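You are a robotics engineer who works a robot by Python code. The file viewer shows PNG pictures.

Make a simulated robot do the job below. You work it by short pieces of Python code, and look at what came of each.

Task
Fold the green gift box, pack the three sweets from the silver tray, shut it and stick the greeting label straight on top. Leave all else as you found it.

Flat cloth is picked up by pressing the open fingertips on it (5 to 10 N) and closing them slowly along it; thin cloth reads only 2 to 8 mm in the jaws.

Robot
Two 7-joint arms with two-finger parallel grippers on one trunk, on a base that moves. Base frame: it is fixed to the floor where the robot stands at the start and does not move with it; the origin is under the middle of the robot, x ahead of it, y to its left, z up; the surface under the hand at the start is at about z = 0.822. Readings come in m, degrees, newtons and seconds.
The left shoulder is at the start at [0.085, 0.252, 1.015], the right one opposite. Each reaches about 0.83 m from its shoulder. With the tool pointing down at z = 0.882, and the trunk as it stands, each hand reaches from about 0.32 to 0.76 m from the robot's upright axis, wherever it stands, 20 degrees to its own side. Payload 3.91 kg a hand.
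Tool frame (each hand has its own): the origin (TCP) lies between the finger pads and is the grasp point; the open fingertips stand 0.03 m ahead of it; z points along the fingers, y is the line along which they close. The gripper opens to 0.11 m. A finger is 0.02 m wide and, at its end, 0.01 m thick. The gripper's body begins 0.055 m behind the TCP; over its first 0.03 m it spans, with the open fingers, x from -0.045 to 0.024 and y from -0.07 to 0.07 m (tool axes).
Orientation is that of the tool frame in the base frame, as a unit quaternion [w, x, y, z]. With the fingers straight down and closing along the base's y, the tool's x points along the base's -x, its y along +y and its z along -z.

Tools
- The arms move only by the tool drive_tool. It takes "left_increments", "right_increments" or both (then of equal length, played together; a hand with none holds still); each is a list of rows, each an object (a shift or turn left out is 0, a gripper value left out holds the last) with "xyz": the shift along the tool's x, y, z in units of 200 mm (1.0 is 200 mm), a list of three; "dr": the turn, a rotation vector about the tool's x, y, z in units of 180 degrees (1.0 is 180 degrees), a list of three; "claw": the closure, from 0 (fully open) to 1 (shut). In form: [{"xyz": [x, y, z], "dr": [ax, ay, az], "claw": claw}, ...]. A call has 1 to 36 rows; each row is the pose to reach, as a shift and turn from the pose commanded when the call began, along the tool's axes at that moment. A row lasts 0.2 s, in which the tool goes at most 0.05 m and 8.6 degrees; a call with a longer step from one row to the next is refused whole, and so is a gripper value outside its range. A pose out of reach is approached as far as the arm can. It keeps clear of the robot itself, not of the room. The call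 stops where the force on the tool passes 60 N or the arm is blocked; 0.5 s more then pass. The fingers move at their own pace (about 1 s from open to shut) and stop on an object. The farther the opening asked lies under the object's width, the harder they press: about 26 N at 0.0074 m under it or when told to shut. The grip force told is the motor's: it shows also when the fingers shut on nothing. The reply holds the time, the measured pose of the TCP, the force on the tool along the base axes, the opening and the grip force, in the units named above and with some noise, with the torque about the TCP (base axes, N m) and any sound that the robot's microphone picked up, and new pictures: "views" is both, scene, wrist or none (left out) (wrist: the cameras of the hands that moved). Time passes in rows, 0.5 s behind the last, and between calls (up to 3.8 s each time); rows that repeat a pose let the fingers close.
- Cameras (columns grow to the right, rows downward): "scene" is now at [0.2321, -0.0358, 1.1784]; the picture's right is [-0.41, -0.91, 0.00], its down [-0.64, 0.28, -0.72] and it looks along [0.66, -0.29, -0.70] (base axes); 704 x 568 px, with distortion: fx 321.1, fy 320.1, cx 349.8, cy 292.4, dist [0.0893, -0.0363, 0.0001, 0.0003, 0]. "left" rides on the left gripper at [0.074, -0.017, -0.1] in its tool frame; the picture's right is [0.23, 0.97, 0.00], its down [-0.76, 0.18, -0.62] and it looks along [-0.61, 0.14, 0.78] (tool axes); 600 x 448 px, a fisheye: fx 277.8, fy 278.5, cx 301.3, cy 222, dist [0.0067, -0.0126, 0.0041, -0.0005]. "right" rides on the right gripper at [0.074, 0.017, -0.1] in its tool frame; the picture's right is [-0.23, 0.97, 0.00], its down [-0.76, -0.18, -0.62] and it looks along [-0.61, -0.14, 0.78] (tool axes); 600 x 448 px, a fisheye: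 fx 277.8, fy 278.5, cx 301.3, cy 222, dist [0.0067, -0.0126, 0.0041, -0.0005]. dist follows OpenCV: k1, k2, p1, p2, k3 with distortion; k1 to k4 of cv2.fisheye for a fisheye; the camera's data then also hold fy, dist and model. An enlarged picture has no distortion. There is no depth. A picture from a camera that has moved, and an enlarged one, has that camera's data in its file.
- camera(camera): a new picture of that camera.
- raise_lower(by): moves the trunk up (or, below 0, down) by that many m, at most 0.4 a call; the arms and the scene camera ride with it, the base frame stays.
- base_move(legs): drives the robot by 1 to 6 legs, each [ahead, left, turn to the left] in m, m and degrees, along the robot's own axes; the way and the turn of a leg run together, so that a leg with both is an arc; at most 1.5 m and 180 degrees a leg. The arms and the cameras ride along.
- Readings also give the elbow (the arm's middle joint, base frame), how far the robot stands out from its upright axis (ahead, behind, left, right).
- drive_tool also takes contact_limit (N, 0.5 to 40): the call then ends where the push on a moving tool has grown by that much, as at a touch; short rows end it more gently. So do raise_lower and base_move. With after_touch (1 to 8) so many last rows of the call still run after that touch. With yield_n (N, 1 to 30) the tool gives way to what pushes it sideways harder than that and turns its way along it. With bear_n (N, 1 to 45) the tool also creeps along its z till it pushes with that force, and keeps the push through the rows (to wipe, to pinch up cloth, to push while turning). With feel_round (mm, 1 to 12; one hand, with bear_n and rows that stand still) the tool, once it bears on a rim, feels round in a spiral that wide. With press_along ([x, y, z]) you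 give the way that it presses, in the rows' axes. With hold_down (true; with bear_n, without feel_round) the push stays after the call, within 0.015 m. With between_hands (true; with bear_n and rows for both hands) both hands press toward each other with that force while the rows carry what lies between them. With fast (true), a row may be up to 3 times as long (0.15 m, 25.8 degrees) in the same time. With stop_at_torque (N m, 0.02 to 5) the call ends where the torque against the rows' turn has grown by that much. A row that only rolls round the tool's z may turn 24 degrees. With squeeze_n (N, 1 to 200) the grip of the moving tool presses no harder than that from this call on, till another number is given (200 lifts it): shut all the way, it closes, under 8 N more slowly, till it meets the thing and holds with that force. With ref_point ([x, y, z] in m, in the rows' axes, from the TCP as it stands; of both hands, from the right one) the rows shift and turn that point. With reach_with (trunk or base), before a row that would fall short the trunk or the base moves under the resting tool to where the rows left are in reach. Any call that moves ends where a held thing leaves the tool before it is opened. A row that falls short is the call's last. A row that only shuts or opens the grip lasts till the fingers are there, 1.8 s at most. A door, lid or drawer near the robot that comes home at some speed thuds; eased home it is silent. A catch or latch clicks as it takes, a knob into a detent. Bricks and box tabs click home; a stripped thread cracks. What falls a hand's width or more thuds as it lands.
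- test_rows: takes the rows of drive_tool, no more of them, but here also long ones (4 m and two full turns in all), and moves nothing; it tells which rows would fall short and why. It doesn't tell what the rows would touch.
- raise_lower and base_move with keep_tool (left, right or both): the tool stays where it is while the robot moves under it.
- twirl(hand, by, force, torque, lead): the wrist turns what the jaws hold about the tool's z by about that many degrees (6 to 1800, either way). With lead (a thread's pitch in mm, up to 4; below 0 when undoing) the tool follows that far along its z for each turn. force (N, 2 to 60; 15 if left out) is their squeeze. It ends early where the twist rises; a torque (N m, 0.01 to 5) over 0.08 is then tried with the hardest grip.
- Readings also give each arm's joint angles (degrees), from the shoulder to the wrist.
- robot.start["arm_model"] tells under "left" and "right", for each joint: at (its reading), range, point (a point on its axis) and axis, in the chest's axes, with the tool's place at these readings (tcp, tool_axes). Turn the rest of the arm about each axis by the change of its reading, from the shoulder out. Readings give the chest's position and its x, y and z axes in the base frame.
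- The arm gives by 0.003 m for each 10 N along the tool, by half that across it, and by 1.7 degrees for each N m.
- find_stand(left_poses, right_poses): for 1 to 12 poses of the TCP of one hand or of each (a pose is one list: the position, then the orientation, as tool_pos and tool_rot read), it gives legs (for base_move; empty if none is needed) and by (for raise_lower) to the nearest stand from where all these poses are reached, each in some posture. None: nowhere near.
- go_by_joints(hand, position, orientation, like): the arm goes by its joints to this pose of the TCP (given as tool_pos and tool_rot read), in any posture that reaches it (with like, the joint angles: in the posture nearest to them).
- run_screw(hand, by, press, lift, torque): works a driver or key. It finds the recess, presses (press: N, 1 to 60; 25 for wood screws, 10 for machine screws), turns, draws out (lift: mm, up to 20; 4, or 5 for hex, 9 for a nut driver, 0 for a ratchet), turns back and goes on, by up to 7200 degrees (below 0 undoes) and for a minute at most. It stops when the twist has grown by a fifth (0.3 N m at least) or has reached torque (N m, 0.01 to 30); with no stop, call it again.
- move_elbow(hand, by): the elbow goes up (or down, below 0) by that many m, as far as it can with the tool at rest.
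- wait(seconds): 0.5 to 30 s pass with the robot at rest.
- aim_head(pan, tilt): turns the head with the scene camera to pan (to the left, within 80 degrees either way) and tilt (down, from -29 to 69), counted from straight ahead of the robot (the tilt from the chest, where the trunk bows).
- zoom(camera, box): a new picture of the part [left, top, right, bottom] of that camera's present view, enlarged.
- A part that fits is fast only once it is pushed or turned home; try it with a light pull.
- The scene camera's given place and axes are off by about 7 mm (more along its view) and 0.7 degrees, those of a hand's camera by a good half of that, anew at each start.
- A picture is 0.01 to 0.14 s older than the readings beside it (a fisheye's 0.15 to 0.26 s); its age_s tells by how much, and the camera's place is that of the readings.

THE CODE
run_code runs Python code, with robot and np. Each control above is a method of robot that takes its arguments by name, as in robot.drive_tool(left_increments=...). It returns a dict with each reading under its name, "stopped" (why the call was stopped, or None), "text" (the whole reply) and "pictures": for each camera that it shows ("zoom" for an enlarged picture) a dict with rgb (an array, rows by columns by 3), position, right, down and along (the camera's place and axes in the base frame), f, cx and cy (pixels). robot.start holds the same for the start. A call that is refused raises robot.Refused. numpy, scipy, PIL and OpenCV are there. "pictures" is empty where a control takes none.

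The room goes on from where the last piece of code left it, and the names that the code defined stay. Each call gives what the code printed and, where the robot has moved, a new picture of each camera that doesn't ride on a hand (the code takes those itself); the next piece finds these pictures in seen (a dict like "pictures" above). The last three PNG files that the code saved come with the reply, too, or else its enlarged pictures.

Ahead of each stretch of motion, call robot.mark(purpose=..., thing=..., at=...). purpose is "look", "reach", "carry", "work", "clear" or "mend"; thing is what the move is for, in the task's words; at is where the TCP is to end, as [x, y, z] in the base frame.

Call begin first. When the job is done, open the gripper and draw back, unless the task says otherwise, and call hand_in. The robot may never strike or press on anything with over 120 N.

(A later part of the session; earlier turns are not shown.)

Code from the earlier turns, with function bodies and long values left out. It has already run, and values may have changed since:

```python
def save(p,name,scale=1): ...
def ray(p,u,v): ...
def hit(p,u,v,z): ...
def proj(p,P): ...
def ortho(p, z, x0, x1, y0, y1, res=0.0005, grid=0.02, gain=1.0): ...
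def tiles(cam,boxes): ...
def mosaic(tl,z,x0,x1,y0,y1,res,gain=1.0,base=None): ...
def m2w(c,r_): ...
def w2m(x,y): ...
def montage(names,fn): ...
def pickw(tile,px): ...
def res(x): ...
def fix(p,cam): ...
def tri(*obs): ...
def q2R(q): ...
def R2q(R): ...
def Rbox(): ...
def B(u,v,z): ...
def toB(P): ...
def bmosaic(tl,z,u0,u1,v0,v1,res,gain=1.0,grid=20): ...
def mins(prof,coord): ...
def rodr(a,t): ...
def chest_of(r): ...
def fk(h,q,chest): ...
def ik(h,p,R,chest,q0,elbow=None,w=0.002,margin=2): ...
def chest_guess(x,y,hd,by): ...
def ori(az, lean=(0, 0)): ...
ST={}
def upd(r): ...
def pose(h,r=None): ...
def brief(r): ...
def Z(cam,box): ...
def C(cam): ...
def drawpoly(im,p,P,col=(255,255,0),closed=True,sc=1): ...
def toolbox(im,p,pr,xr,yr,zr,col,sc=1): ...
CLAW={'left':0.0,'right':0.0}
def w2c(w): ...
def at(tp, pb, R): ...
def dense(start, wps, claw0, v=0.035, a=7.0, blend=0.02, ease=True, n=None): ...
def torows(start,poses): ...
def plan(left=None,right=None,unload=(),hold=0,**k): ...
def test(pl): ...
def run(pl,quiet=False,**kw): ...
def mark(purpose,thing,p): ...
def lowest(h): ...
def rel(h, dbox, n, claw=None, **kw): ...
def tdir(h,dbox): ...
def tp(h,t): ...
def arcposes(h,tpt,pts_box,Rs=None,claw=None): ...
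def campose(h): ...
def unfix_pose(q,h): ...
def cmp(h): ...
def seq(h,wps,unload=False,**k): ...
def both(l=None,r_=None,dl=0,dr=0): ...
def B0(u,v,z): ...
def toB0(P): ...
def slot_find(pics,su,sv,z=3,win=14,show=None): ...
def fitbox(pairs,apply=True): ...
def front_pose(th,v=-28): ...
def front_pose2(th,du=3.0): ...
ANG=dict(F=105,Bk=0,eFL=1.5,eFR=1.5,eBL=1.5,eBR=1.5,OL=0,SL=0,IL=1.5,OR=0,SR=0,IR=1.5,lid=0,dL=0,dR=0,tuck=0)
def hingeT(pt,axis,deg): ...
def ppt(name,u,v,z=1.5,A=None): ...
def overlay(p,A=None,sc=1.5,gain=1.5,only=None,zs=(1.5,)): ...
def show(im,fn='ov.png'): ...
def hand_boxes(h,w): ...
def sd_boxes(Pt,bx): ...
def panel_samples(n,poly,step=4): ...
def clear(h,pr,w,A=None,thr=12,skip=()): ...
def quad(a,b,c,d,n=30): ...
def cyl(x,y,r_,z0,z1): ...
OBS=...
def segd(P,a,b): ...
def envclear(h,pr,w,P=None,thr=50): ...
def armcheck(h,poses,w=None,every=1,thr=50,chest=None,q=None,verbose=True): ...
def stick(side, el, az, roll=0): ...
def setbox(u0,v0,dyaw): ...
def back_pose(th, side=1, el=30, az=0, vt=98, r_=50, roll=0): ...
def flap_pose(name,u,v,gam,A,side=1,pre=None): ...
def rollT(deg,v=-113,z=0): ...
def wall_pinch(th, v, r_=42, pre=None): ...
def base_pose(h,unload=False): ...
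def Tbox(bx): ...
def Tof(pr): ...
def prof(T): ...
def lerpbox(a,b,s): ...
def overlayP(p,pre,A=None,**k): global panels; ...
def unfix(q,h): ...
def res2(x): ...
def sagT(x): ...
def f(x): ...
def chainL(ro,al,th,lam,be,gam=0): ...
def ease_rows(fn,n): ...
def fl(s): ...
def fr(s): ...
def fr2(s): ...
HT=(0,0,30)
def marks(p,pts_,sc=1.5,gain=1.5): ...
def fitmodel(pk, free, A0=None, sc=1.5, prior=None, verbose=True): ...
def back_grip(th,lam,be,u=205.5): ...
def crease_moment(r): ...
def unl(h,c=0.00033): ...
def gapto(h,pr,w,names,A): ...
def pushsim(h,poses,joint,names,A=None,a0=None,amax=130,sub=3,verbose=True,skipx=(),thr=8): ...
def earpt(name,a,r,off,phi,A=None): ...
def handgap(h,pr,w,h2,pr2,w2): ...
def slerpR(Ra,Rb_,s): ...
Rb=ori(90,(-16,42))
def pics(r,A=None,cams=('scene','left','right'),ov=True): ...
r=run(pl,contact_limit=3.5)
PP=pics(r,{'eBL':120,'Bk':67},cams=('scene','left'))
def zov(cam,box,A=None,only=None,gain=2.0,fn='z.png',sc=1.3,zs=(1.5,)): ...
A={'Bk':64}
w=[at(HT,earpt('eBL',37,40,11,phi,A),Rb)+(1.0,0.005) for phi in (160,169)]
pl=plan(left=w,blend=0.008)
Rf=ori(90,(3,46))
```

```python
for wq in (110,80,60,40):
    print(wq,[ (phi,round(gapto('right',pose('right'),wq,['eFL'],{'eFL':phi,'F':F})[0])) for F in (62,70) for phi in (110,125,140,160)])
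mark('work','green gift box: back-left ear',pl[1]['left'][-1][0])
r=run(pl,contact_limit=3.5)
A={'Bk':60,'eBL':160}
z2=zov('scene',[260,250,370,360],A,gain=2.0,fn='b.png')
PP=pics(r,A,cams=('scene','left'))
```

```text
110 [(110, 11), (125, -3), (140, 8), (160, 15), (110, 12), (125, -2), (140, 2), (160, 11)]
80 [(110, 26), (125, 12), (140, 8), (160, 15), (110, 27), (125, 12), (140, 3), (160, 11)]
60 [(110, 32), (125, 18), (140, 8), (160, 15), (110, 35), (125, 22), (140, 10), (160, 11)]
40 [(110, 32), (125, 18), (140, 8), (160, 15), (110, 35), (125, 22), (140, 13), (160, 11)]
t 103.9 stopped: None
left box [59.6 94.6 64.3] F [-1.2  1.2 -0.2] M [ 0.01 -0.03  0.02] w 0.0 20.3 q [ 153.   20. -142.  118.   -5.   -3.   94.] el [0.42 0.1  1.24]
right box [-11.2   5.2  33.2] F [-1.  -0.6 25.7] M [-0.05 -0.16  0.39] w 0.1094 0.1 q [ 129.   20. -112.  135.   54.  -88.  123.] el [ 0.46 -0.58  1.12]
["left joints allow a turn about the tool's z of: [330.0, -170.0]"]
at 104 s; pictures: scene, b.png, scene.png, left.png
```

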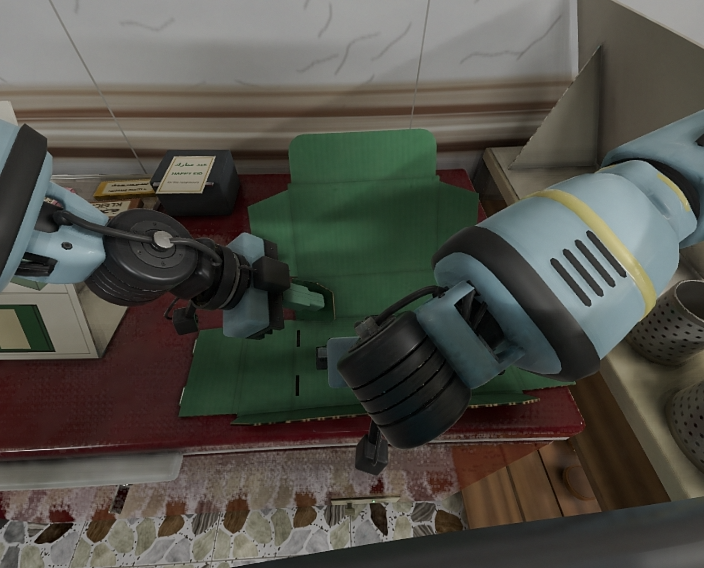

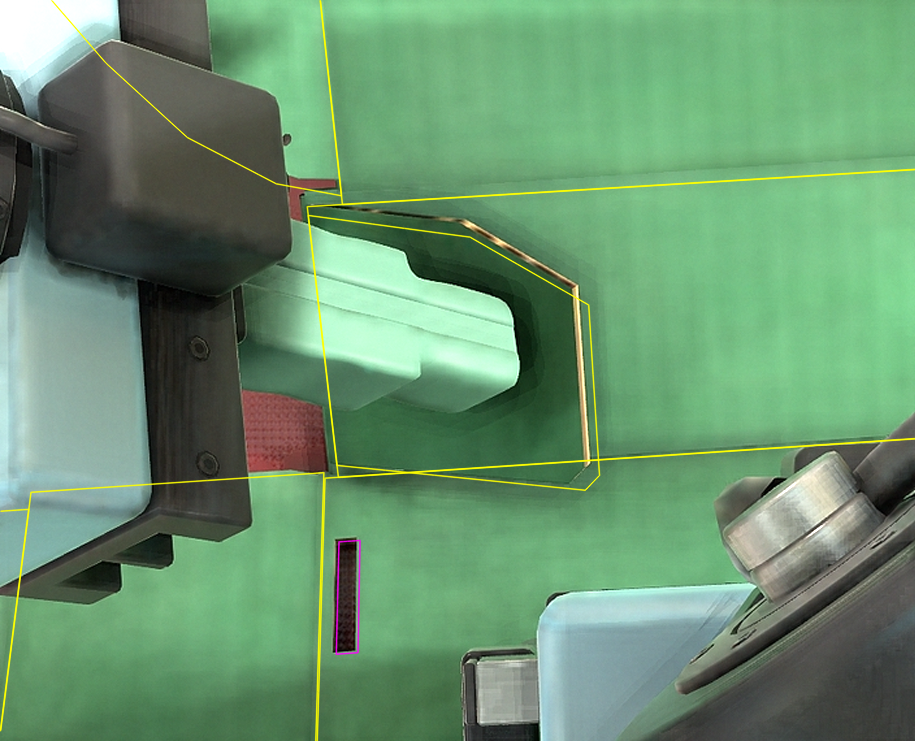

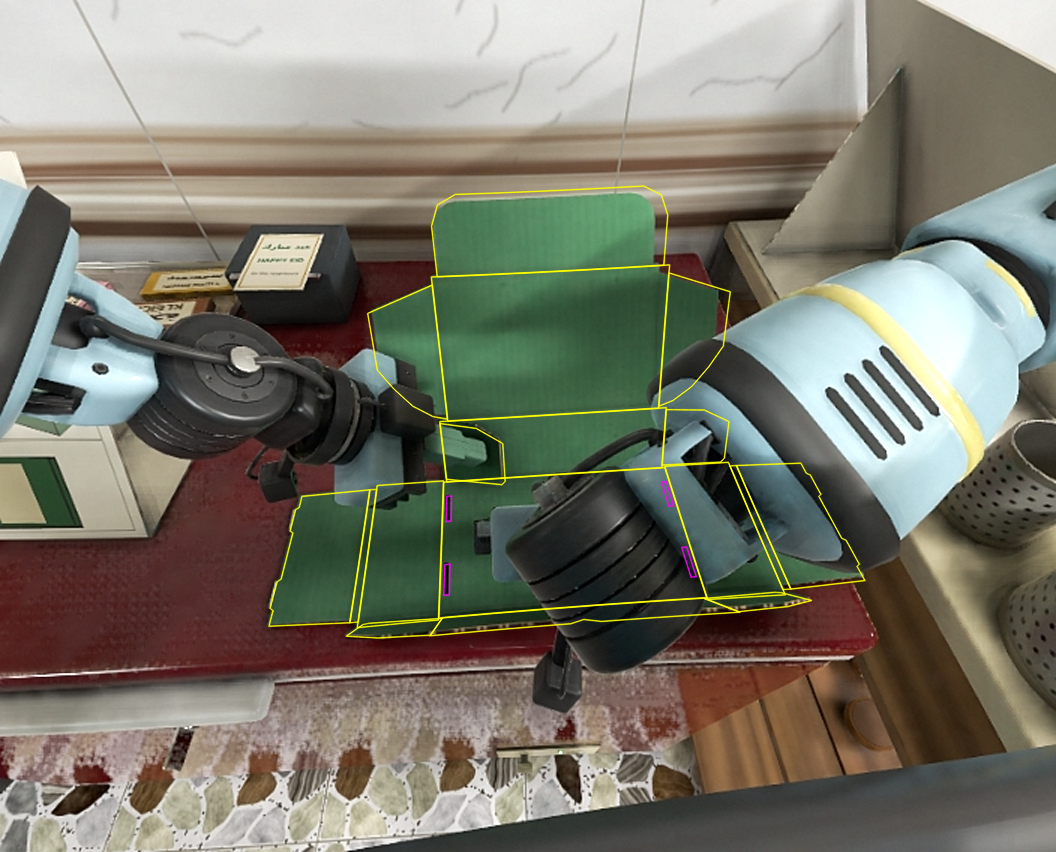

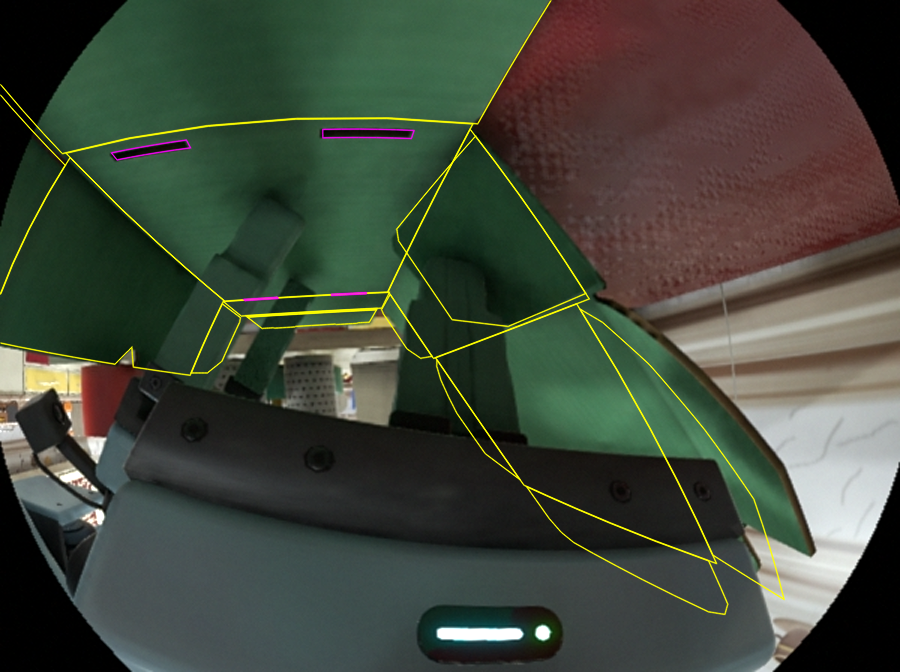

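```python
A={'Bk':63,'eBL':85}
Rm=slerpR(Rb,Rf,0.3)
w=[at(HT,(46,92,54),Rb)+(1.0,0.02), at(HT,(38,128,58),Rb)+(1.0,0.03), at(HT,(-10,155,72),Rm)+(1.0,0.045), at(HT,(-85,163,88),Rf)+(1.0,0.045), at(HT,(-118,158,66),Rf)+(1.0,0.03), at(HT,(-124,148,40),Rf)+(1.0,0.03)]
pl=plan(left=w,blend=0.012)
o=pushsim('left',pl[1]['left'],'eFL',['eFL'],A=A,skipx=('eBL',))
armcheck('left',pl[1]['left'],every=2,thr=45); test(pl)
```

```text
0 tip [60. 80. 47.] w 0 eFL 1.5  {}
1 tip [48. 93. 53.] w 0 eFL 1.5  {}
2 tip [ 40. 117.  57.] w 0 eFL 1.5  {}
3 tip [ 15. 141.  65.] w 0 eFL 1.5  {}
4 tip [-21. 156.  74.] w 0 eFL 1.5  {}
5 tip [-59. 160.  82.] w 0 eFL 1.5  {}
6 tip [-91. 162.  83.] w 0 eFL 1.5  {}
7 tip [-113.  158.   67.] w 0 eFL 1.5  {}
8 tip [-122.  151.   49.] w 0 eFL 1.5  {}
9 tip [-124.  148.   40.] w 0 eFL 1.5  {}
0 [ 155.   21. -143.  120.   -5.   -3.   94.] err 0.000 0.0 el [0.42 0.11 1.24] {}
2 [ 158.   28. -145.  126.   15.   -3.   70.] err 0.000 0.0 el [0.39 0.15 1.25] {}
4 [ 152.   51. -132.  134.  104.  -20.  -26.] err 0.000 0.0 el [0.35 0.25 1.18] {}
6 [ 149.   58. -128.  141.  118.  -29.  -35.] err 0.000 0.0 el [0.32 0.28 1.16] {}
8 [ 146.   54. -134.  142.  112.  -21.  -34.] err 0.009 2.5 el [0.34 0.26 1.16] {}
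9 [ 147.   51. -137.  142.  110.  -18.  -33.] err 0.009 2.4 el [0.35 0.25 1.16] {}
10 rows: left hand would fall short: row 8, 9, 10 (row 8: joint 4 at its end (1 is at the shoulder); short by 0.005 m and 0.0 degrees; the last pose is in reach with the trunk moved by 0.05 m; with reach_with the robot looks for a place from which the rows are in reach)
at 104 s; pictures: scene
```

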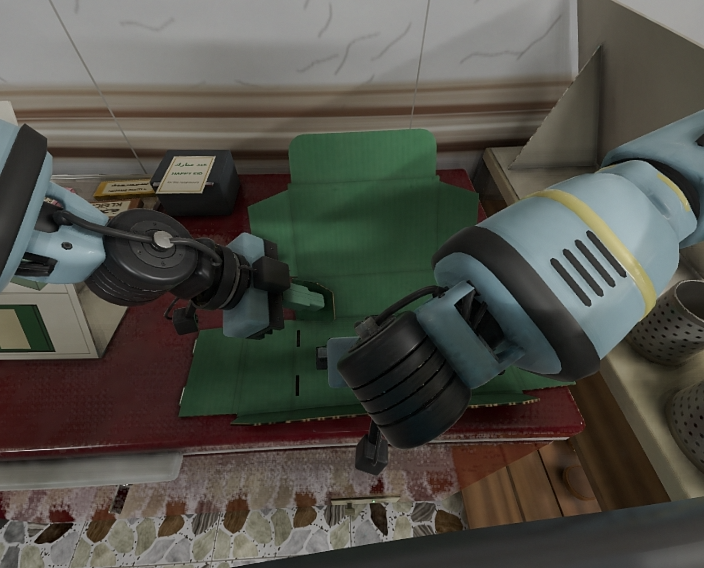

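```python
Rf=ori(90,(10,45)); Rm=slerpR(Rb,Rf,0.5)
w=[at(HT,(46,92,54),slerpR(Rb,Rf,0.1))+(1.0,0.02), at(HT,(38,128,58),slerpR(Rb,Rf,0.25))+(1.0,0.03), at(HT,(-10,155,70),Rm)+(1.0,0.04), at(HT,(-85,162,82),Rf)+(1.0,0.04), at(HT,(-117,156,62),Rf)+(1.0,0.03), at(HT,(-121,148,40),Rf)+(1.0,0.03)]
pl=plan(left=w,blend=0.012)
o=pushsim('left',pl[1]['left'],'eFL',['eFL'],A=A,skipx=('eBL',))
print([round(gapto('left',x,0,['eFL'],A)[0]) for x in pl[1]['left']])
armcheck('left',pl[1]['left'],every=2,thr=45); test(pl)
```

```text
0 tip [60. 80. 47.] w 0 eFL 1.5  {}
1 tip [48. 93. 53.] w 0 eFL 1.5  {}
2 tip [ 40. 117.  57.] w 0 eFL 1.5  {}
3 tip [ 19. 139.  63.] w 0 eFL 1.5  {}
4 tip [-14. 154.  70.] w 0 eFL 1.5  {}
5 tip [-52. 159.  76.] w 0 eFL 1.5  {}
6 tip [-86. 161.  78.] w 0 eFL 1.5  {}
7 tip [-110.  157.   66.] w 0 eFL 1.5  {}
8 tip [-119.  151.   49.] w 0 eFL 1.5  {}
9 tip [-121.  148.   40.] w 0 eFL 1.5  {}
[87, 80, 81, 83, 64, 35, 22, 11, 12, 13]
0 [ 155.   21. -142.  119.   -5.   -2.   94.] err 0.000 0.0 el [0.42 0.11 1.24] {}
2 [ 158.   28. -145.  122.   -6.    5.   93.] err 0.000 0.0 el [0.4  0.15 1.25] {}
4 [ 161.   40. -145.  129.  -26.   16.  111.] err 0.000 0.0 el [0.36 0.21 1.24] {}
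6 [ 162.   45. -145.  135.  -24.   25.  112.] err 0.000 0.0 el [0.34 0.23 1.23] {}
8 [ 156.   45. -145.  140.  -38.   17.  122.] err 0.000 0.0 el [0.36 0.23 1.21] {}
9 [ 154.   44. -145.  140.  -40.   15.  123.] err 0.000 0.0 el [0.36 0.22 1.2 ] {}
10 rows: every row is in reach
at 104 s; pictures: scene
```

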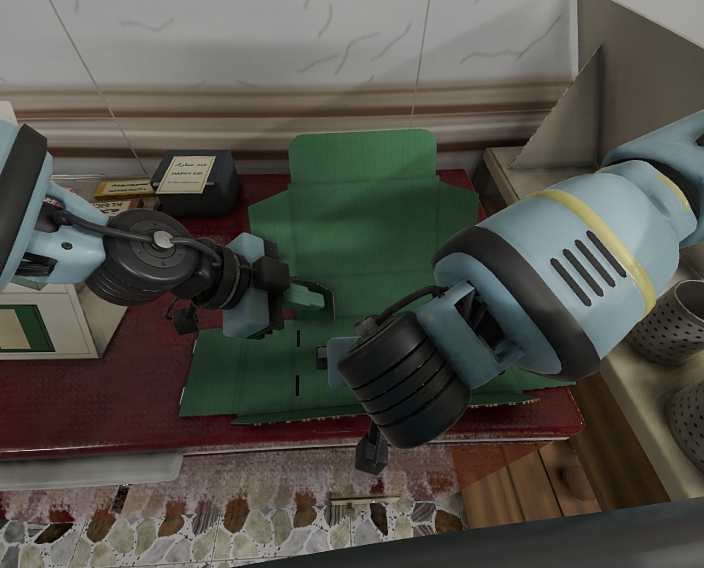

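```python
mark('reach','green gift box: front-left ear',pl[1]['left'][-1][0])
r=run(pl)
A={'Bk':62,'eBL':85}
z2=zov('scene',[250,250,370,370],A,gain=2.0,fn='b.png')
PP=pics(r,A,cams=('scene','left'))
```

```text
t 106.5 stopped: None
left box [-117.3  166.2   60.2] F [-0.   0.6  1. ] M [-0.01 -0.01  0.04] w 0.0 20.4 q [ 153.   45. -143.  140.  -46.   15.  129.] el [0.36 0.22 1.2 ]
right box [-11.1   5.2  33.2] F [-1.7  0.1 24.6] M [-0.05 -0.13  0.39] w 0.1094 0.0 q [ 129.   20. -112.  135.   54.  -88.  124.] el [ 0.46 -0.58  1.12]
["left joints allow a turn about the tool's z of: [330.0, -50.0]"]
at 106 s; pictures: scene, b.png, scene.png, left.png
```

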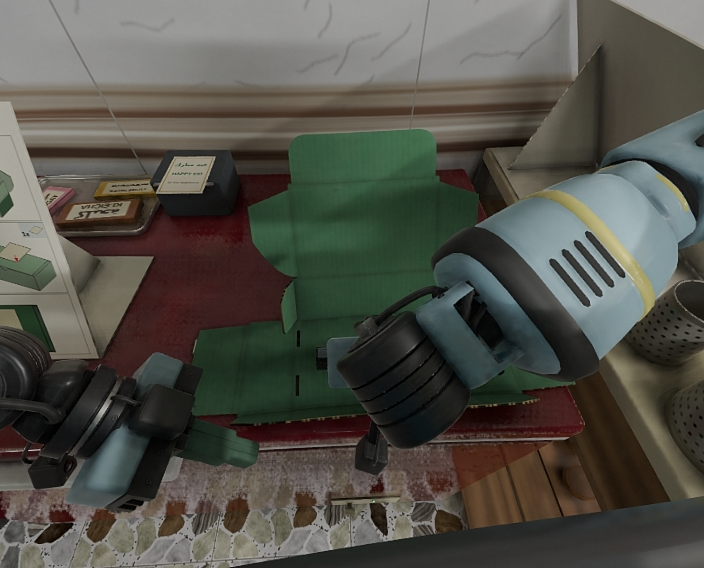

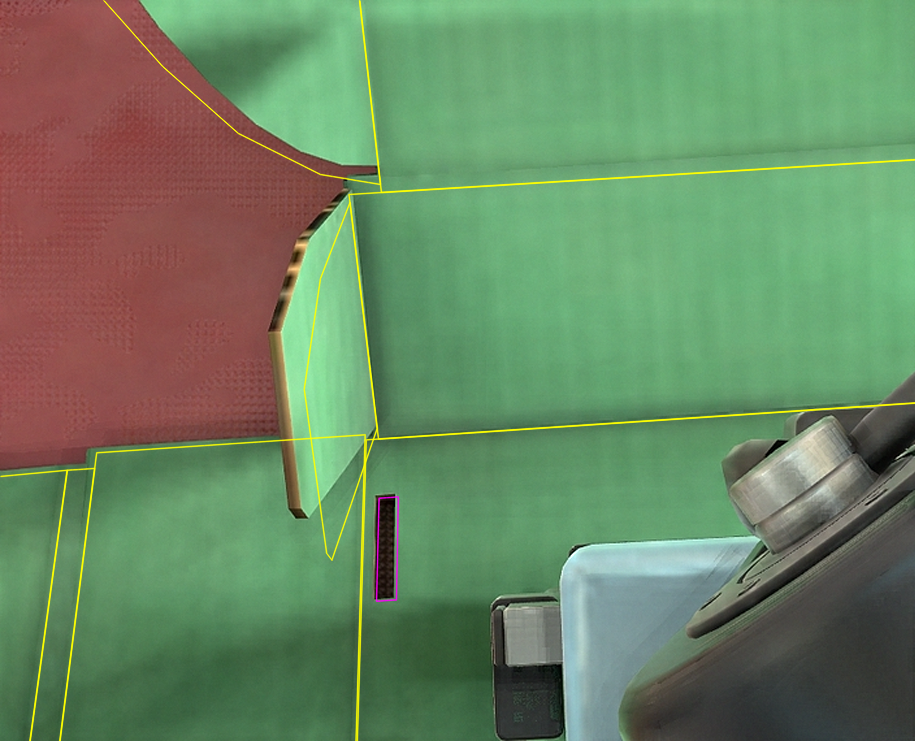

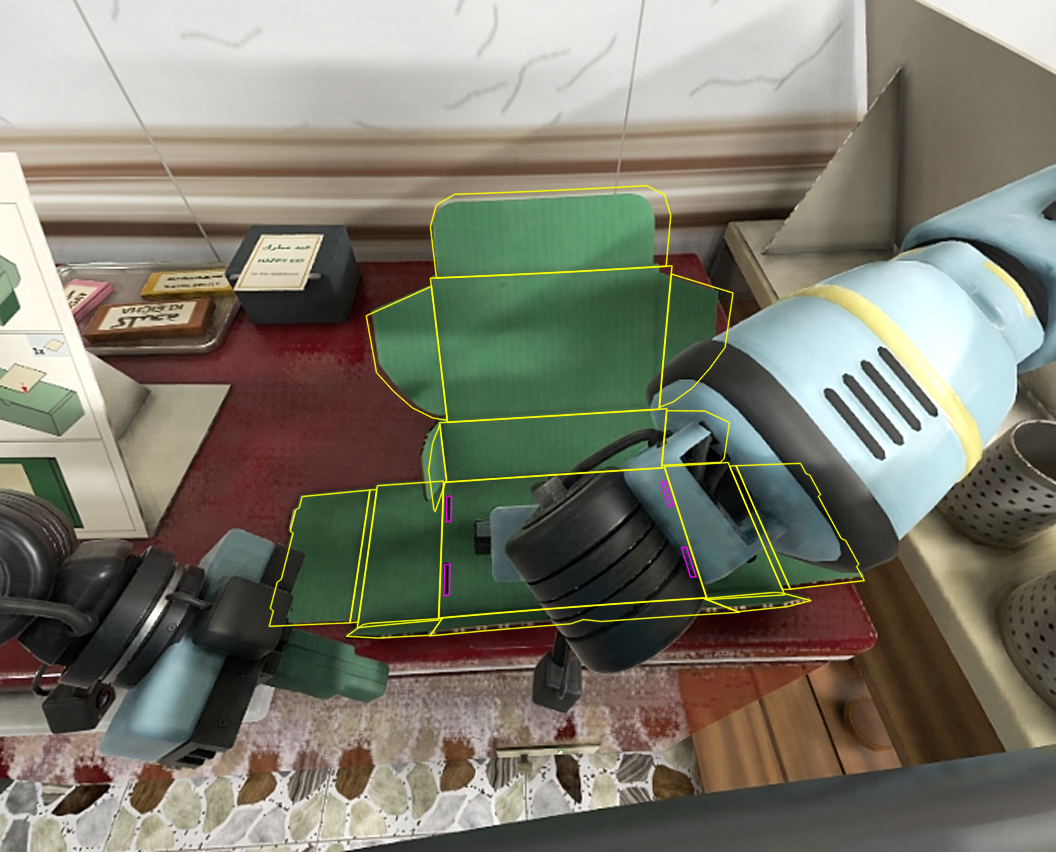

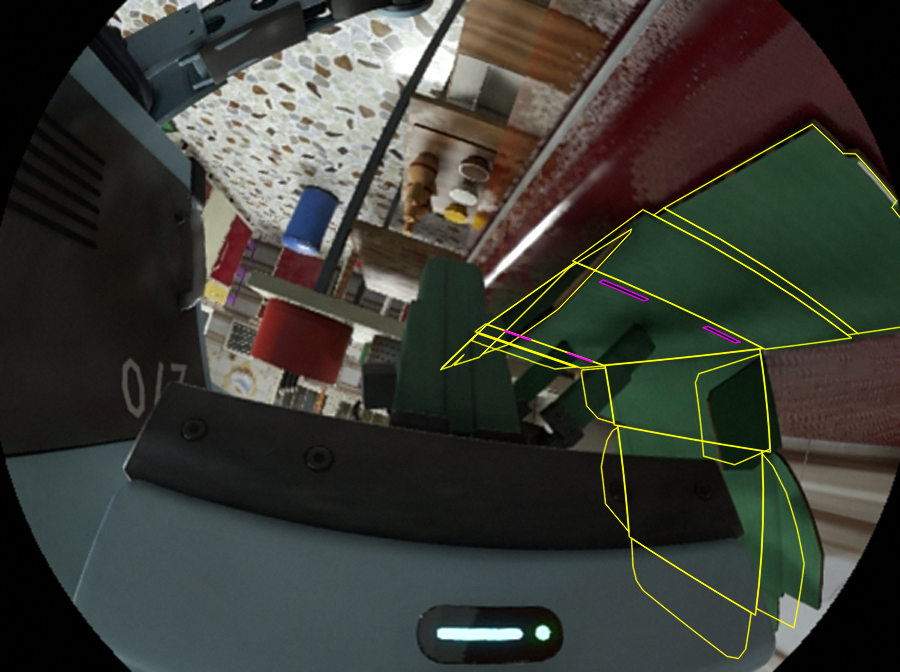

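```python
pk=[(z2,'eBL',(114,172.5,1.5),(276,331)),(z2,'eBL',(74,172.5,1.5),(294,511)),(z2,'eBL',(127.5,147,1.5),(302,239)),(z2,'Bk',(132,110,1.5),(347,181))]
d,T=fitmodel(pk,['Bk','eBL','dv'],A0={'Bk':55,'eBL':80},sc=1.3)
A={'Bk':d['Bk'],'eBL':d['eBL']}
show(overlay(z2,A,sc=1.3,gain=2),'b.png'); show(overlay(PP['scene'],A),'scene.png'); 
z1=zov('left',[420,190,580,420],A,gain=2.5,fn='a.png')
```

```text
{'Bk': 52.8, 'eBL': 81.0, 'dv': 1.6} max res mm 0.4
at 106 s; pictures: b.png, scene.png, a.png
```

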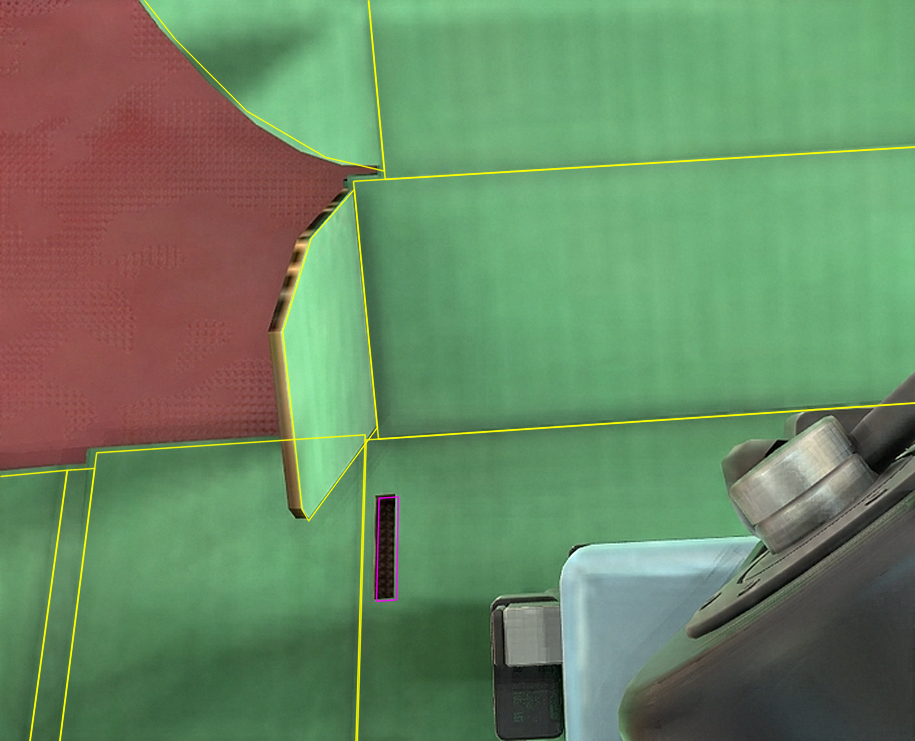

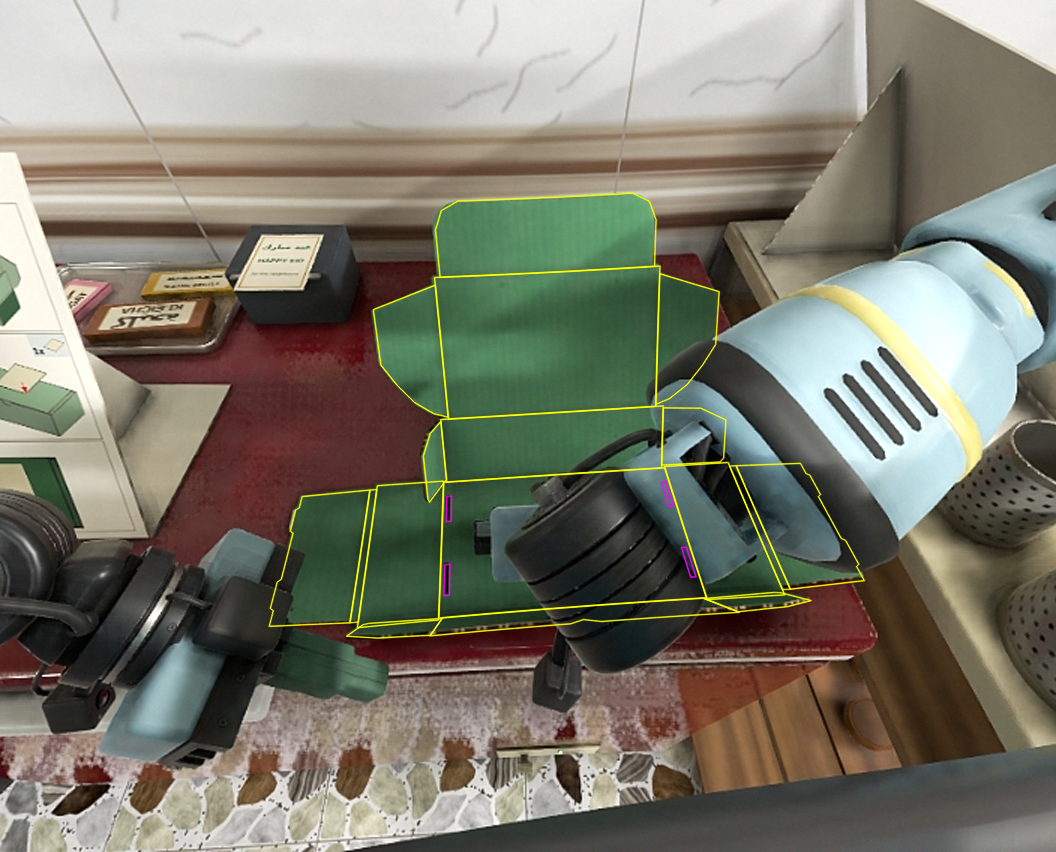

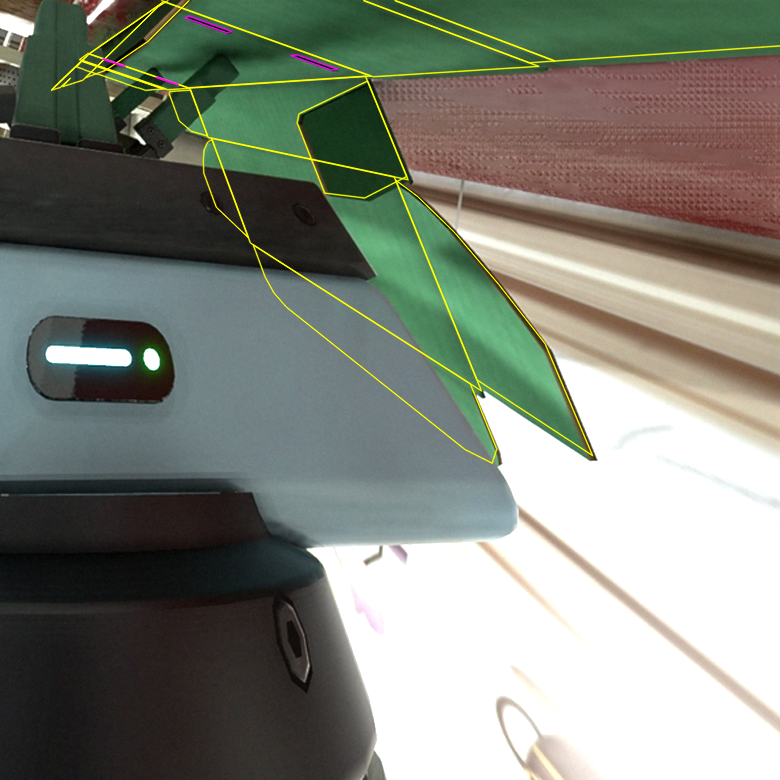

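```python
ANG['Bk']=53; ANG['eBL']=81
w=[at(HT,earpt('eFL',37,42,12,-20),Rf)+(1.0,0.02)]
for phi in list(range(0,151,15))+[162,171]:
    w.append(at(HT,earpt('eFL',37,42 if phi<120 else 40,11,phi),slerpR(Rf,ori(90,(3,48)),np.clip((phi-30)/100,0,1)))+(1.0,0.012 if phi<130 else 0.007))
pl=plan(left=w,blend=0.012)
o=pushsim('left',pl[1]['left'],'eFL',['eFL'],amax=179)
print([handgap('left',x,0,'right',pose('right'),60) for x in pl[1]['left'][8::2]]); test(pl)
```

```text
0 tip [-116.  145.   32.] w 0 eFL 1.5  {}
1 tip [-104.  147.   24.] w 0 eFL 10.5 ('eFL', 'F+', array([-119.,  163.])) {}
2 tip [-95. 151.  29.] w 0 eFL 19.5 ('eFL', 'F+', array([-118.,  166.])) {}
3 tip [-85. 153.  34.] w 0 eFL 28.5 ('eFL', 'F+', array([-115.,  170.])) {}
4 tip [-75. 152.  39.] w 0 eFL 37.5 ('eFL', 'F+', array([-114.,  172.])) {}
5 tip [-65. 147.  45.] w 0 eFL 50.5 ('eFL', 'f+', array([-106.,  158.])) {}
6 tip [-57. 139.  49.] w 0 eFL 64.5 ('eFL', 'f+', array([-106.,  158.])) {}
7 tip [-51. 130.  52.] w 0 eFL 77.5 ('eFL', 'f+', array([-106.,  162.])) {}
8 tip [-47. 119.  54.] w 0 eFL 90.5 ('eFL', 'f+', array([-106.,  162.])) {}
9 tip [-47. 107.  54.] w 0 eFL 105.5 ('eFL', 'f-', array([-114.,  150.])) {}
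10 tip [-50.  98.  53.] w 0 eFL 120.5 ('eFL', 'f-', array([-114.,  150.])) {}
11 tip [-52.  91.  51.] w 0 eFL 130.5 ('eFL', 'f-', array([-114.,  150.])) {}
12 tip [-55.  86.  50.] w 0 eFL 139.5 ('eFL', 'f-', array([-114.,  150.])) {}
13 tip [-59.  81.  48.] w 0 eFL 148.5 ('eFL', 'f-', array([-114.,  150.])) {}
14 tip [-63.  76.  45.] w 0 eFL 159.5 ('eFL', 'f-', array([-106.,  142.])) {}
15 tip [-67.  73.  43.] w 0 eFL 168.5 ('eFL', 'f-', array([-102.,  142.])) {'F:f-': 5.8}
16 tip [-69.  72.  42.] w 0 eFL 173.5 ('eFL', 'f-', array([-102.,  142.])) {'F:f-': 3.7}
[('f-', 55, 175), ('f-', 35, 154), ('f-', 24, 141), ('f+', 18, 130), ('f+', 18, 125)]
17 rows: every row is in reach
at 106 s; pictures: scene
```

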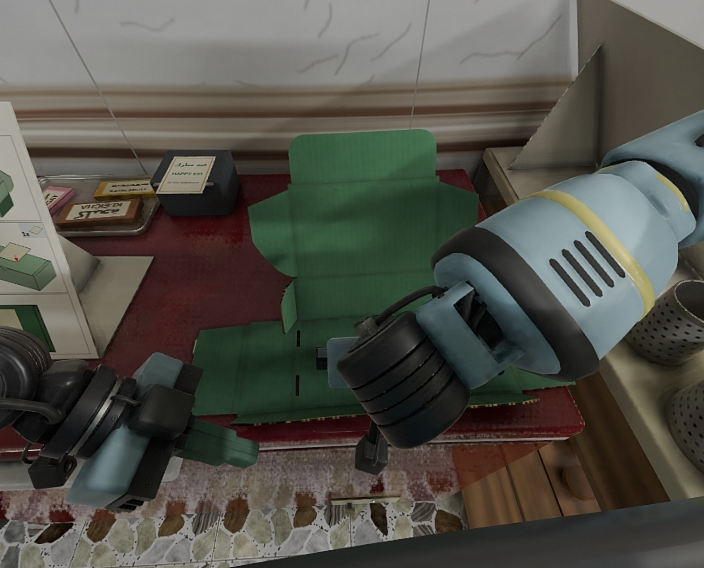

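```python
Rf2=ori(90,(14,47))
w=[at(HT,earpt('eFL',37,42,12,-20),Rf)+(1.0,0.02)]
for phi in list(range(0,151,15))+[160,168]:
    s=np.clip((phi-60)/60,0,1)
    w.append(at(HT,earpt('eFL',37-14*s,42+5*s,11,phi),slerpR(Rf,Rf2,s))+(1.0,0.012 if phi<130 else 0.007))
pl=plan(left=w,blend=0.012)
o=pushsim('left',pl[1]['left'],'eFL',['eFL'],amax=179)
print([handgap('left',x,0,'right',pose('right'),60) for x in pl[1]['left'][8::2]]); test(pl)
```

```text
0 tip [-115.  145.   32.] w 0 eFL 1.5  {}
1 tip [-104.  147.   24.] w 0 eFL 10.5 ('eFL', 'F+', array([-119.,  163.])) {}
2 tip [-94. 151.  29.] w 0 eFL 19.5 ('eFL', 'F+', array([-118.,  166.])) {}
3 tip [-84. 153.  34.] w 0 eFL 29.5 ('eFL', 'F+', array([-115.,  170.])) {}
4 tip [-74. 151.  40.] w 0 eFL 37.5 ('eFL', 'f+', array([-106.,  154.])) {}
5 tip [-65. 147.  45.] w 0 eFL 51.5 ('eFL', 'f+', array([-106.,  158.])) {}
6 tip [-56. 140.  48.] w 0 eFL 64.5 ('eFL', 'f+', array([-102.,  158.])) {}
7 tip [-48. 131.  49.] w 0 eFL 76.5 ('eFL', 'f+', array([-102.,  162.])) {}
8 tip [-42. 121.  49.] w 0 eFL 87.5 ('eFL', 'f+', array([-98., 166.])) {}
9 tip [-39. 110.  47.] w 0 eFL 99.5 ('eFL', 'f-', array([-106.,  154.])) {}
10 tip [-37.  99.  44.] w 0 eFL 112.5 ('eFL', 'f-', array([-102.,  158.])) {}
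11 tip [-39.  91.  43.] w 0 eFL 123.5 ('eFL', 'f-', array([-102.,  158.])) {}
12 tip [-41.  85.  41.] w 0 eFL 131.5 ('eFL', 'f-', array([-102.,  158.])) {}
13 tip [-45.  80.  39.] w 0 eFL 138.5 ('eFL', 'f-', array([-102.,  158.])) {}
14 tip [-49.  75.  37.] w 0 eFL 146.5 ('eFL', 'f-', array([-98., 154.])) {}
15 tip [-54.  70.  35.] w 0 eFL 156.5 ('eFL', 'f-', array([-90., 146.])) {}
16 tip [-58.  67.  32.] w 0 eFL 165.5 ('eFL', 'f-', array([-90., 146.])) {}
17 tip [-60.  66.  31.] w 0 eFL 168.5 ('eFL', 'f-', array([-90., 146.])) {'F:f-': 7.4}
[('f-', 59, 183), ('f-', 41, 169), ('f+', 28, 155), ('f+', 19, 143), ('f+', 21, 133)]
18 rows: every row is in reach
at 106 s; pictures: scene
```

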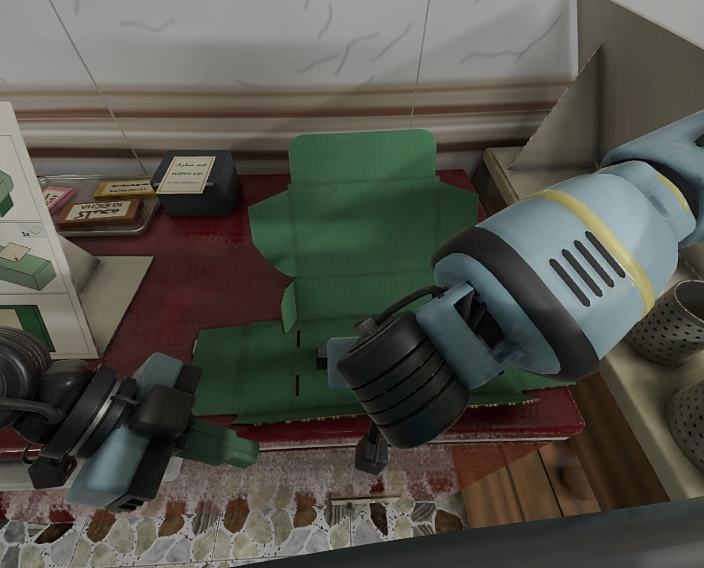

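```python
p,R=pose('right')
mark('work','green gift box: hold the base down',p)
rows=[{'claw':c} for c in (w2c(85),w2c(60),w2c(60))]
r=upd(robot.drive_tool(right_increments=rows,bear_n=25,press_along=tdir('right',(0,0,-1)),hold_down=True)); CLAW['right']=w2c(60); brief(r)
pl=plan(left=w,blend=0.012)
mark('work','green gift box: front-left ear',pl[1]['left'][-1][0])
r=run(pl)
A={'eFL':165}
PP=pics(r,A,cams=('scene','left','right'))
```

```text
t 107.6 stopped: None
left box [-117.5  166.    59.7] F [0.4 0.3 0.1] M [ 0.   -0.04  0.  ] w 0.0 20.3 q [ 153.   44. -144.  140.  -46.   15.  129.] el [0.36 0.22 1.2 ]
right box [-11.4   4.5  33.2] F [-3.2 -1.7 24.2] M [-0.14 -0.06  0.1 ] w 0.063 6.9 q [ 129.   20. -112.  135.   54.  -89.  124.] el [ 0.46 -0.58  1.12]
["right joints allow a turn about the tool's z of: [70.0, -190.0]"]
t 111.5 stopped: None
left box [-53.2  88.6  51.8] F [0.1 1.4 0.2] M [ 0.02 -0.03 -0.03] w 0.0 20.7 q [ 136.   34. -123.  122.  -44.   24.  134.] el [0.43 0.17 1.14]
right box [-11.4   4.7  33.2] F [-2.5 -3.  24.7] M [-0.12 -0.12  0.17] w 0.0626 6.1 q [ 129.   20. -112.  135.   54.  -89.  124.] el [ 0.46 -0.58  1.12]
["left joints allow a turn about the tool's z of: [330.0, -100.0]"]
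at 112 s; pictures: scene, scene.png, left.png, right.png
```

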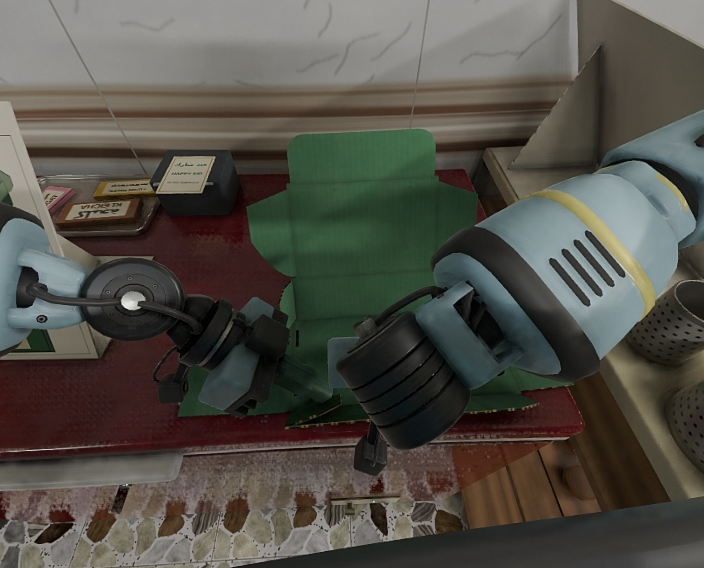

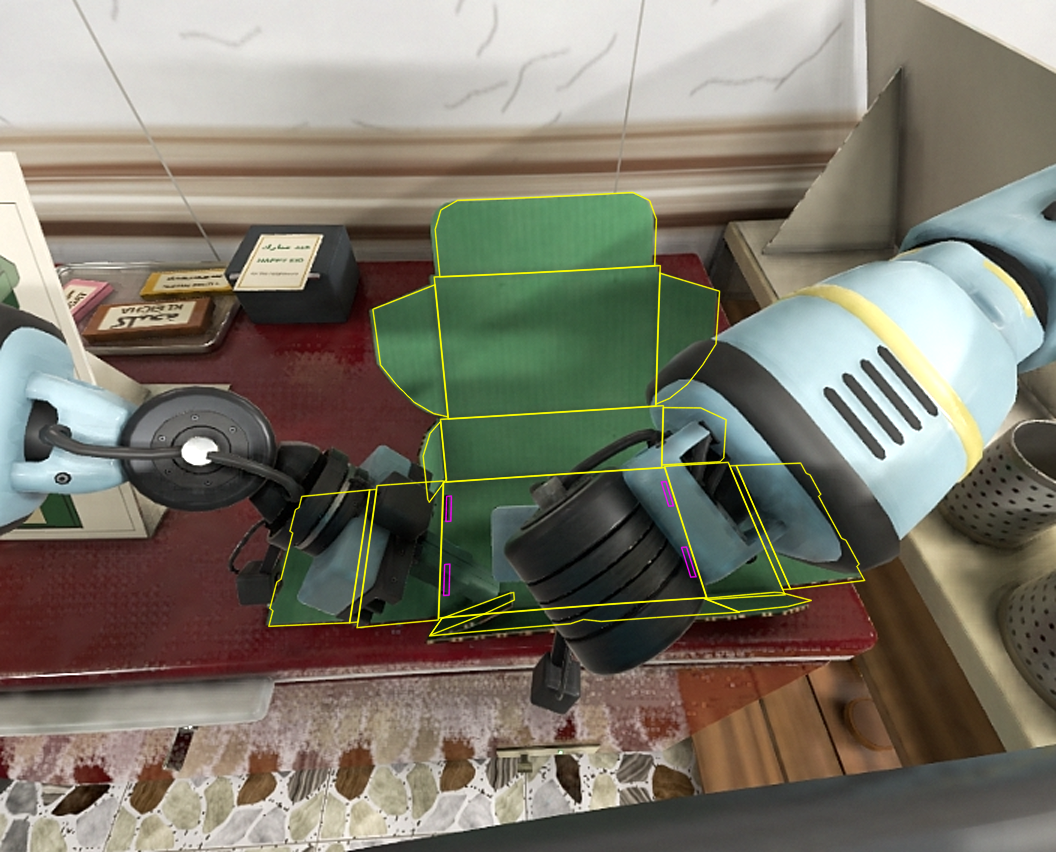

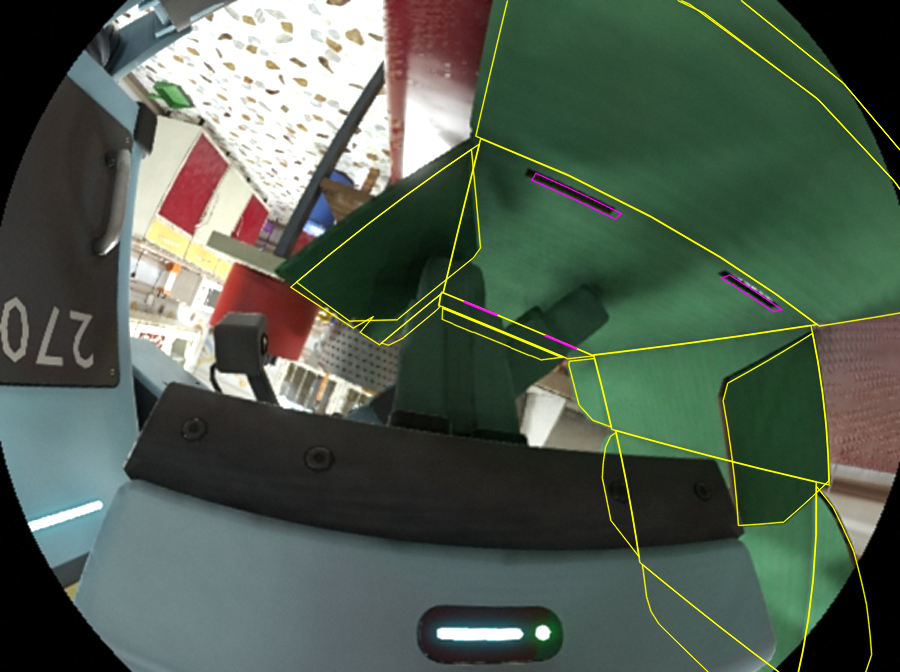

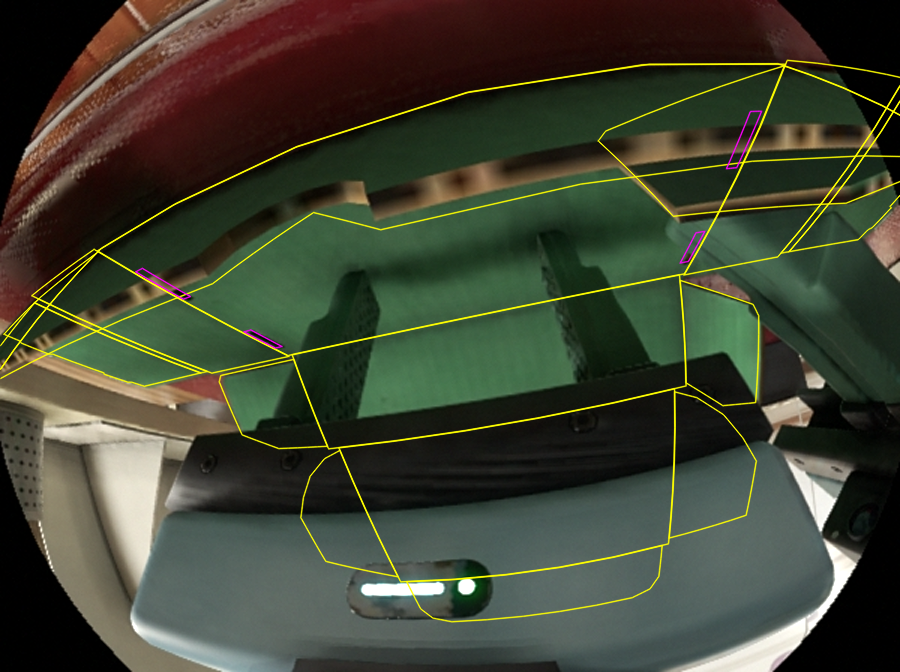

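```python
ANG['F']=55; ANG['eFL']=84
ch0=chest_of(ST['r']); print(ch0)
def chest_shift(dx,dy,dz=0):
    c=chest_of(ST['r']); return (np.array(c[0])+[dx,dy,dz],)+tuple(c[1:])
c=OBS['cups']; 
for i in range(0,len(c),96): print(c[i:i+96].mean(0).round(3),c[i:i+96].max(0).round(3))
def walk(h,keys,ch,q=None,label=''):
    q=np.array(ST['r'][h+'_joint angles']) if q is None else q; prev=pose(h)
    for nm,pr in keys:
        for s in np.linspace(0,1,7)[1:]:
            q,e,er,P=ik(h,prev[0]+(pr[0]-prev[0])*s,slerpR(prev[1],pr[1],s),ch,q)
        prev=pr; print('  ',nm,q.round(0),'%.3f'%e,'el',P[3].round(2),envclear(h,pr,0,P,50))
keys=[('up',at(HT,(-20,-70,90),ori(180,(-15,-15)))),('eFR0',at(HT,earpt('eFR',37,42,12,-22),ori(180,(0,-35)))),('eFR160',at(HT,earpt('eFR',25,46,11,165),ori(180,(10,-40)))),
      ('eBR0',at(HT,earpt('eBR',37,42,12,-22),ori(180,(-10,-35)))),('eBR160',at(HT,earpt('eBR',25,46,11,165),ori(180,(-15,-40)))),
      ('edge',at(HT,(0,-262,-8),ori(180,(0,-20)))),('a45',at(HT,(0,-190,75),ori(180,(0,-40)))),('a90',at(HT,(0,-120,110),ori(180,(0,-25)))),('strad',at(HT,(0,-108,20),ori(180,(0,-5))))]
for dx,dy in ((0,0),(-0.06,0),(-0.06,0.04)):
    print(dx,dy); walk('right',keys,chest_shift(dx,dy))
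```

```text
(array([ 0.1211, -0.2443,  1.0943]), array([[ 0.8591,  0.0048,  0.5117],
       [-0.0041,  1.    , -0.0025],
       [-0.5117,  0.    ,  0.8591]]))
[ 0.434 -0.663  0.897] [ 0.475 -0.64   0.945]
[ 0.405 -0.675  0.894] [ 0.475 -0.632  0.945]
[ 0.317 -0.709  0.891] [ 0.385 -0.643  0.932]
[ 0.157 -0.674  0.902] [ 0.248 -0.622  0.955]
[ 0.304 -0.784  0.909] [ 0.46 -0.7   0.98]
[ 0.331 -0.927  0.915] [ 0.46 -0.8   0.98]
0 0
   up [136.  54. -98. 142.  83. -71.  93.] 0.001 el [ 0.35 -0.75  1.14] {}
   eFR0 [ 82.  88. -68. 142. 102. -54.  46.] 0.012 el [ 0.18 -0.83  1.07] {'table2:body': 49, 'cups:fore': 28}
   eFR160 [ 85.  66. -63. 133. 103. -63.  60.] 0.000 el [ 0.27 -0.79  1.  ] {'cups:elbow': -46}
   eBR0 [ 88.  63. -61. 109.  95. -62.  41.] 0.000 el [ 0.29 -0.78  1.  ] {'card2:fore': 36, 'cups:elbow': -46}
   eBR160 [ 86.  62. -62. 125.  82. -54.  59.] 0.000 el [ 0.29 -0.78  0.99] {'cups:elbow': -49}
   edge [ 85.  83. -63. 121.  97. -72.  37.] 0.000 el [ 0.2  -0.82  1.05] {'card2:wjoint': 34, 'table2:F-': -2, 'cups:body': -21}
   a45 [ 88.  83. -58. 123. 118. -66.  35.] 0.000 el [ 0.2  -0.82  1.06] {'card2:wjoint': 23, 'cups:body': 16}
   a90 [102.  64. -59. 128. 103. -83.  66.] 0.000 el [ 0.3  -0.78  1.04] {'cups:elbow': -9}
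   strad [102.  50. -73. 128.  83. -94.  77.] 0.000 el [ 0.36 -0.74  1.02] {'cups:elbow': -14}
-0.06 0
   up [ 136.   51. -101.  131.   85.  -68.   84.] 0.000 el [ 0.3  -0.74  1.14] {}
   eFR0 [ 123.   81. -106.  136.  102.  -51.   49.] 0.000 el [ 0.16 -0.82  1.08] {'table2:body': 49, 'cups:fore': 32}
   eFR160 [ 121.   62. -102.  121.  118.  -52.   48.] 0.000 el [ 0.26 -0.78  1.08] {'cups:elbow': 31}
   eBR0 [ 120.   57. -100.   95.  113.  -50.   30.] 0.000 el [ 0.28 -0.76  1.07] {'card2:fore': 34, 'cups:fore': 26}
   eBR160 [ 122.   57. -103.  112.   99.  -37.   50.] 0.000 el [ 0.28 -0.76  1.08] {'cups:elbow': 33}
   edge [ 126.   74. -107.  109.  105.  -66.   33.] 0.000 el [ 0.2  -0.81  1.09] {'card2:wjoint': 34, 'table2:F-': -2, 'cups:body': -21}
   a45 [ 127.   74. -101.  110.  125.  -62.   28.] 0.000 el [ 0.19 -0.81  1.09] {'card2:wjoint': 23, 'cups:body': 16}
   a90 [ 137.   60. -101.  115.  113.  -68.   55.] 0.000 el [ 0.26 -0.77  1.13] {}
   strad [ 134.   45. -111.  115.   96.  -71.   69.] 0.000 el [ 0.33 -0.71  1.13] {}
-0.06 0.04
   up [ 139.   59. -104.  131.   87.  -67.   77.] 0.000 el [ 0.27 -0.73  1.14] {}
   eFR0 [ 128.   87. -111.  133.  108.  -55.   39.] 0.000 el [ 0.12 -0.79  1.08] {'table2:body': 49, 'cups:fore': 30}
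   eFR160 [ 126.   67. -108.  120.  123.  -54.   40.] 0.000 el [ 0.23 -0.75  1.09] {}
   eBR0 [ 123.   60. -105.   92.  119.  -51.   22.] 0.000 el [ 0.27 -0.73  1.08] {'card2:fore': 41, 'cups:fore': 29}
   eBR160 [ 126.   62. -108.  111.  108.  -37.   40.] 0.000 el [ 0.26 -0.74  1.09] {'cups:fore': 48}
   edge [ 130.   76. -112.  105.  107.  -68.   25.] 0.000 el [ 0.18 -0.77  1.09] {'card2:wjoint': 34, 'table2:F-': -2, 'cups:body': -21}
   a45 [ 132.   77. -106.  106.  128.  -66.   22.] 0.000 el [ 0.18 -0.77  1.1 ] {'card2:wjoint': 23, 'cups:body': 16}
   a90 [ 141.   64. -106.  114.  115.  -70.   48.] 0.000 el [ 0.24 -0.74  1.13] {}
   strad [ 137.   51. -115.  115.   97.  -71.   64.] 0.000 el [ 0.3  -0.7   1.14] {}
at 112 s; pictures: none, as the robot has not moved
```

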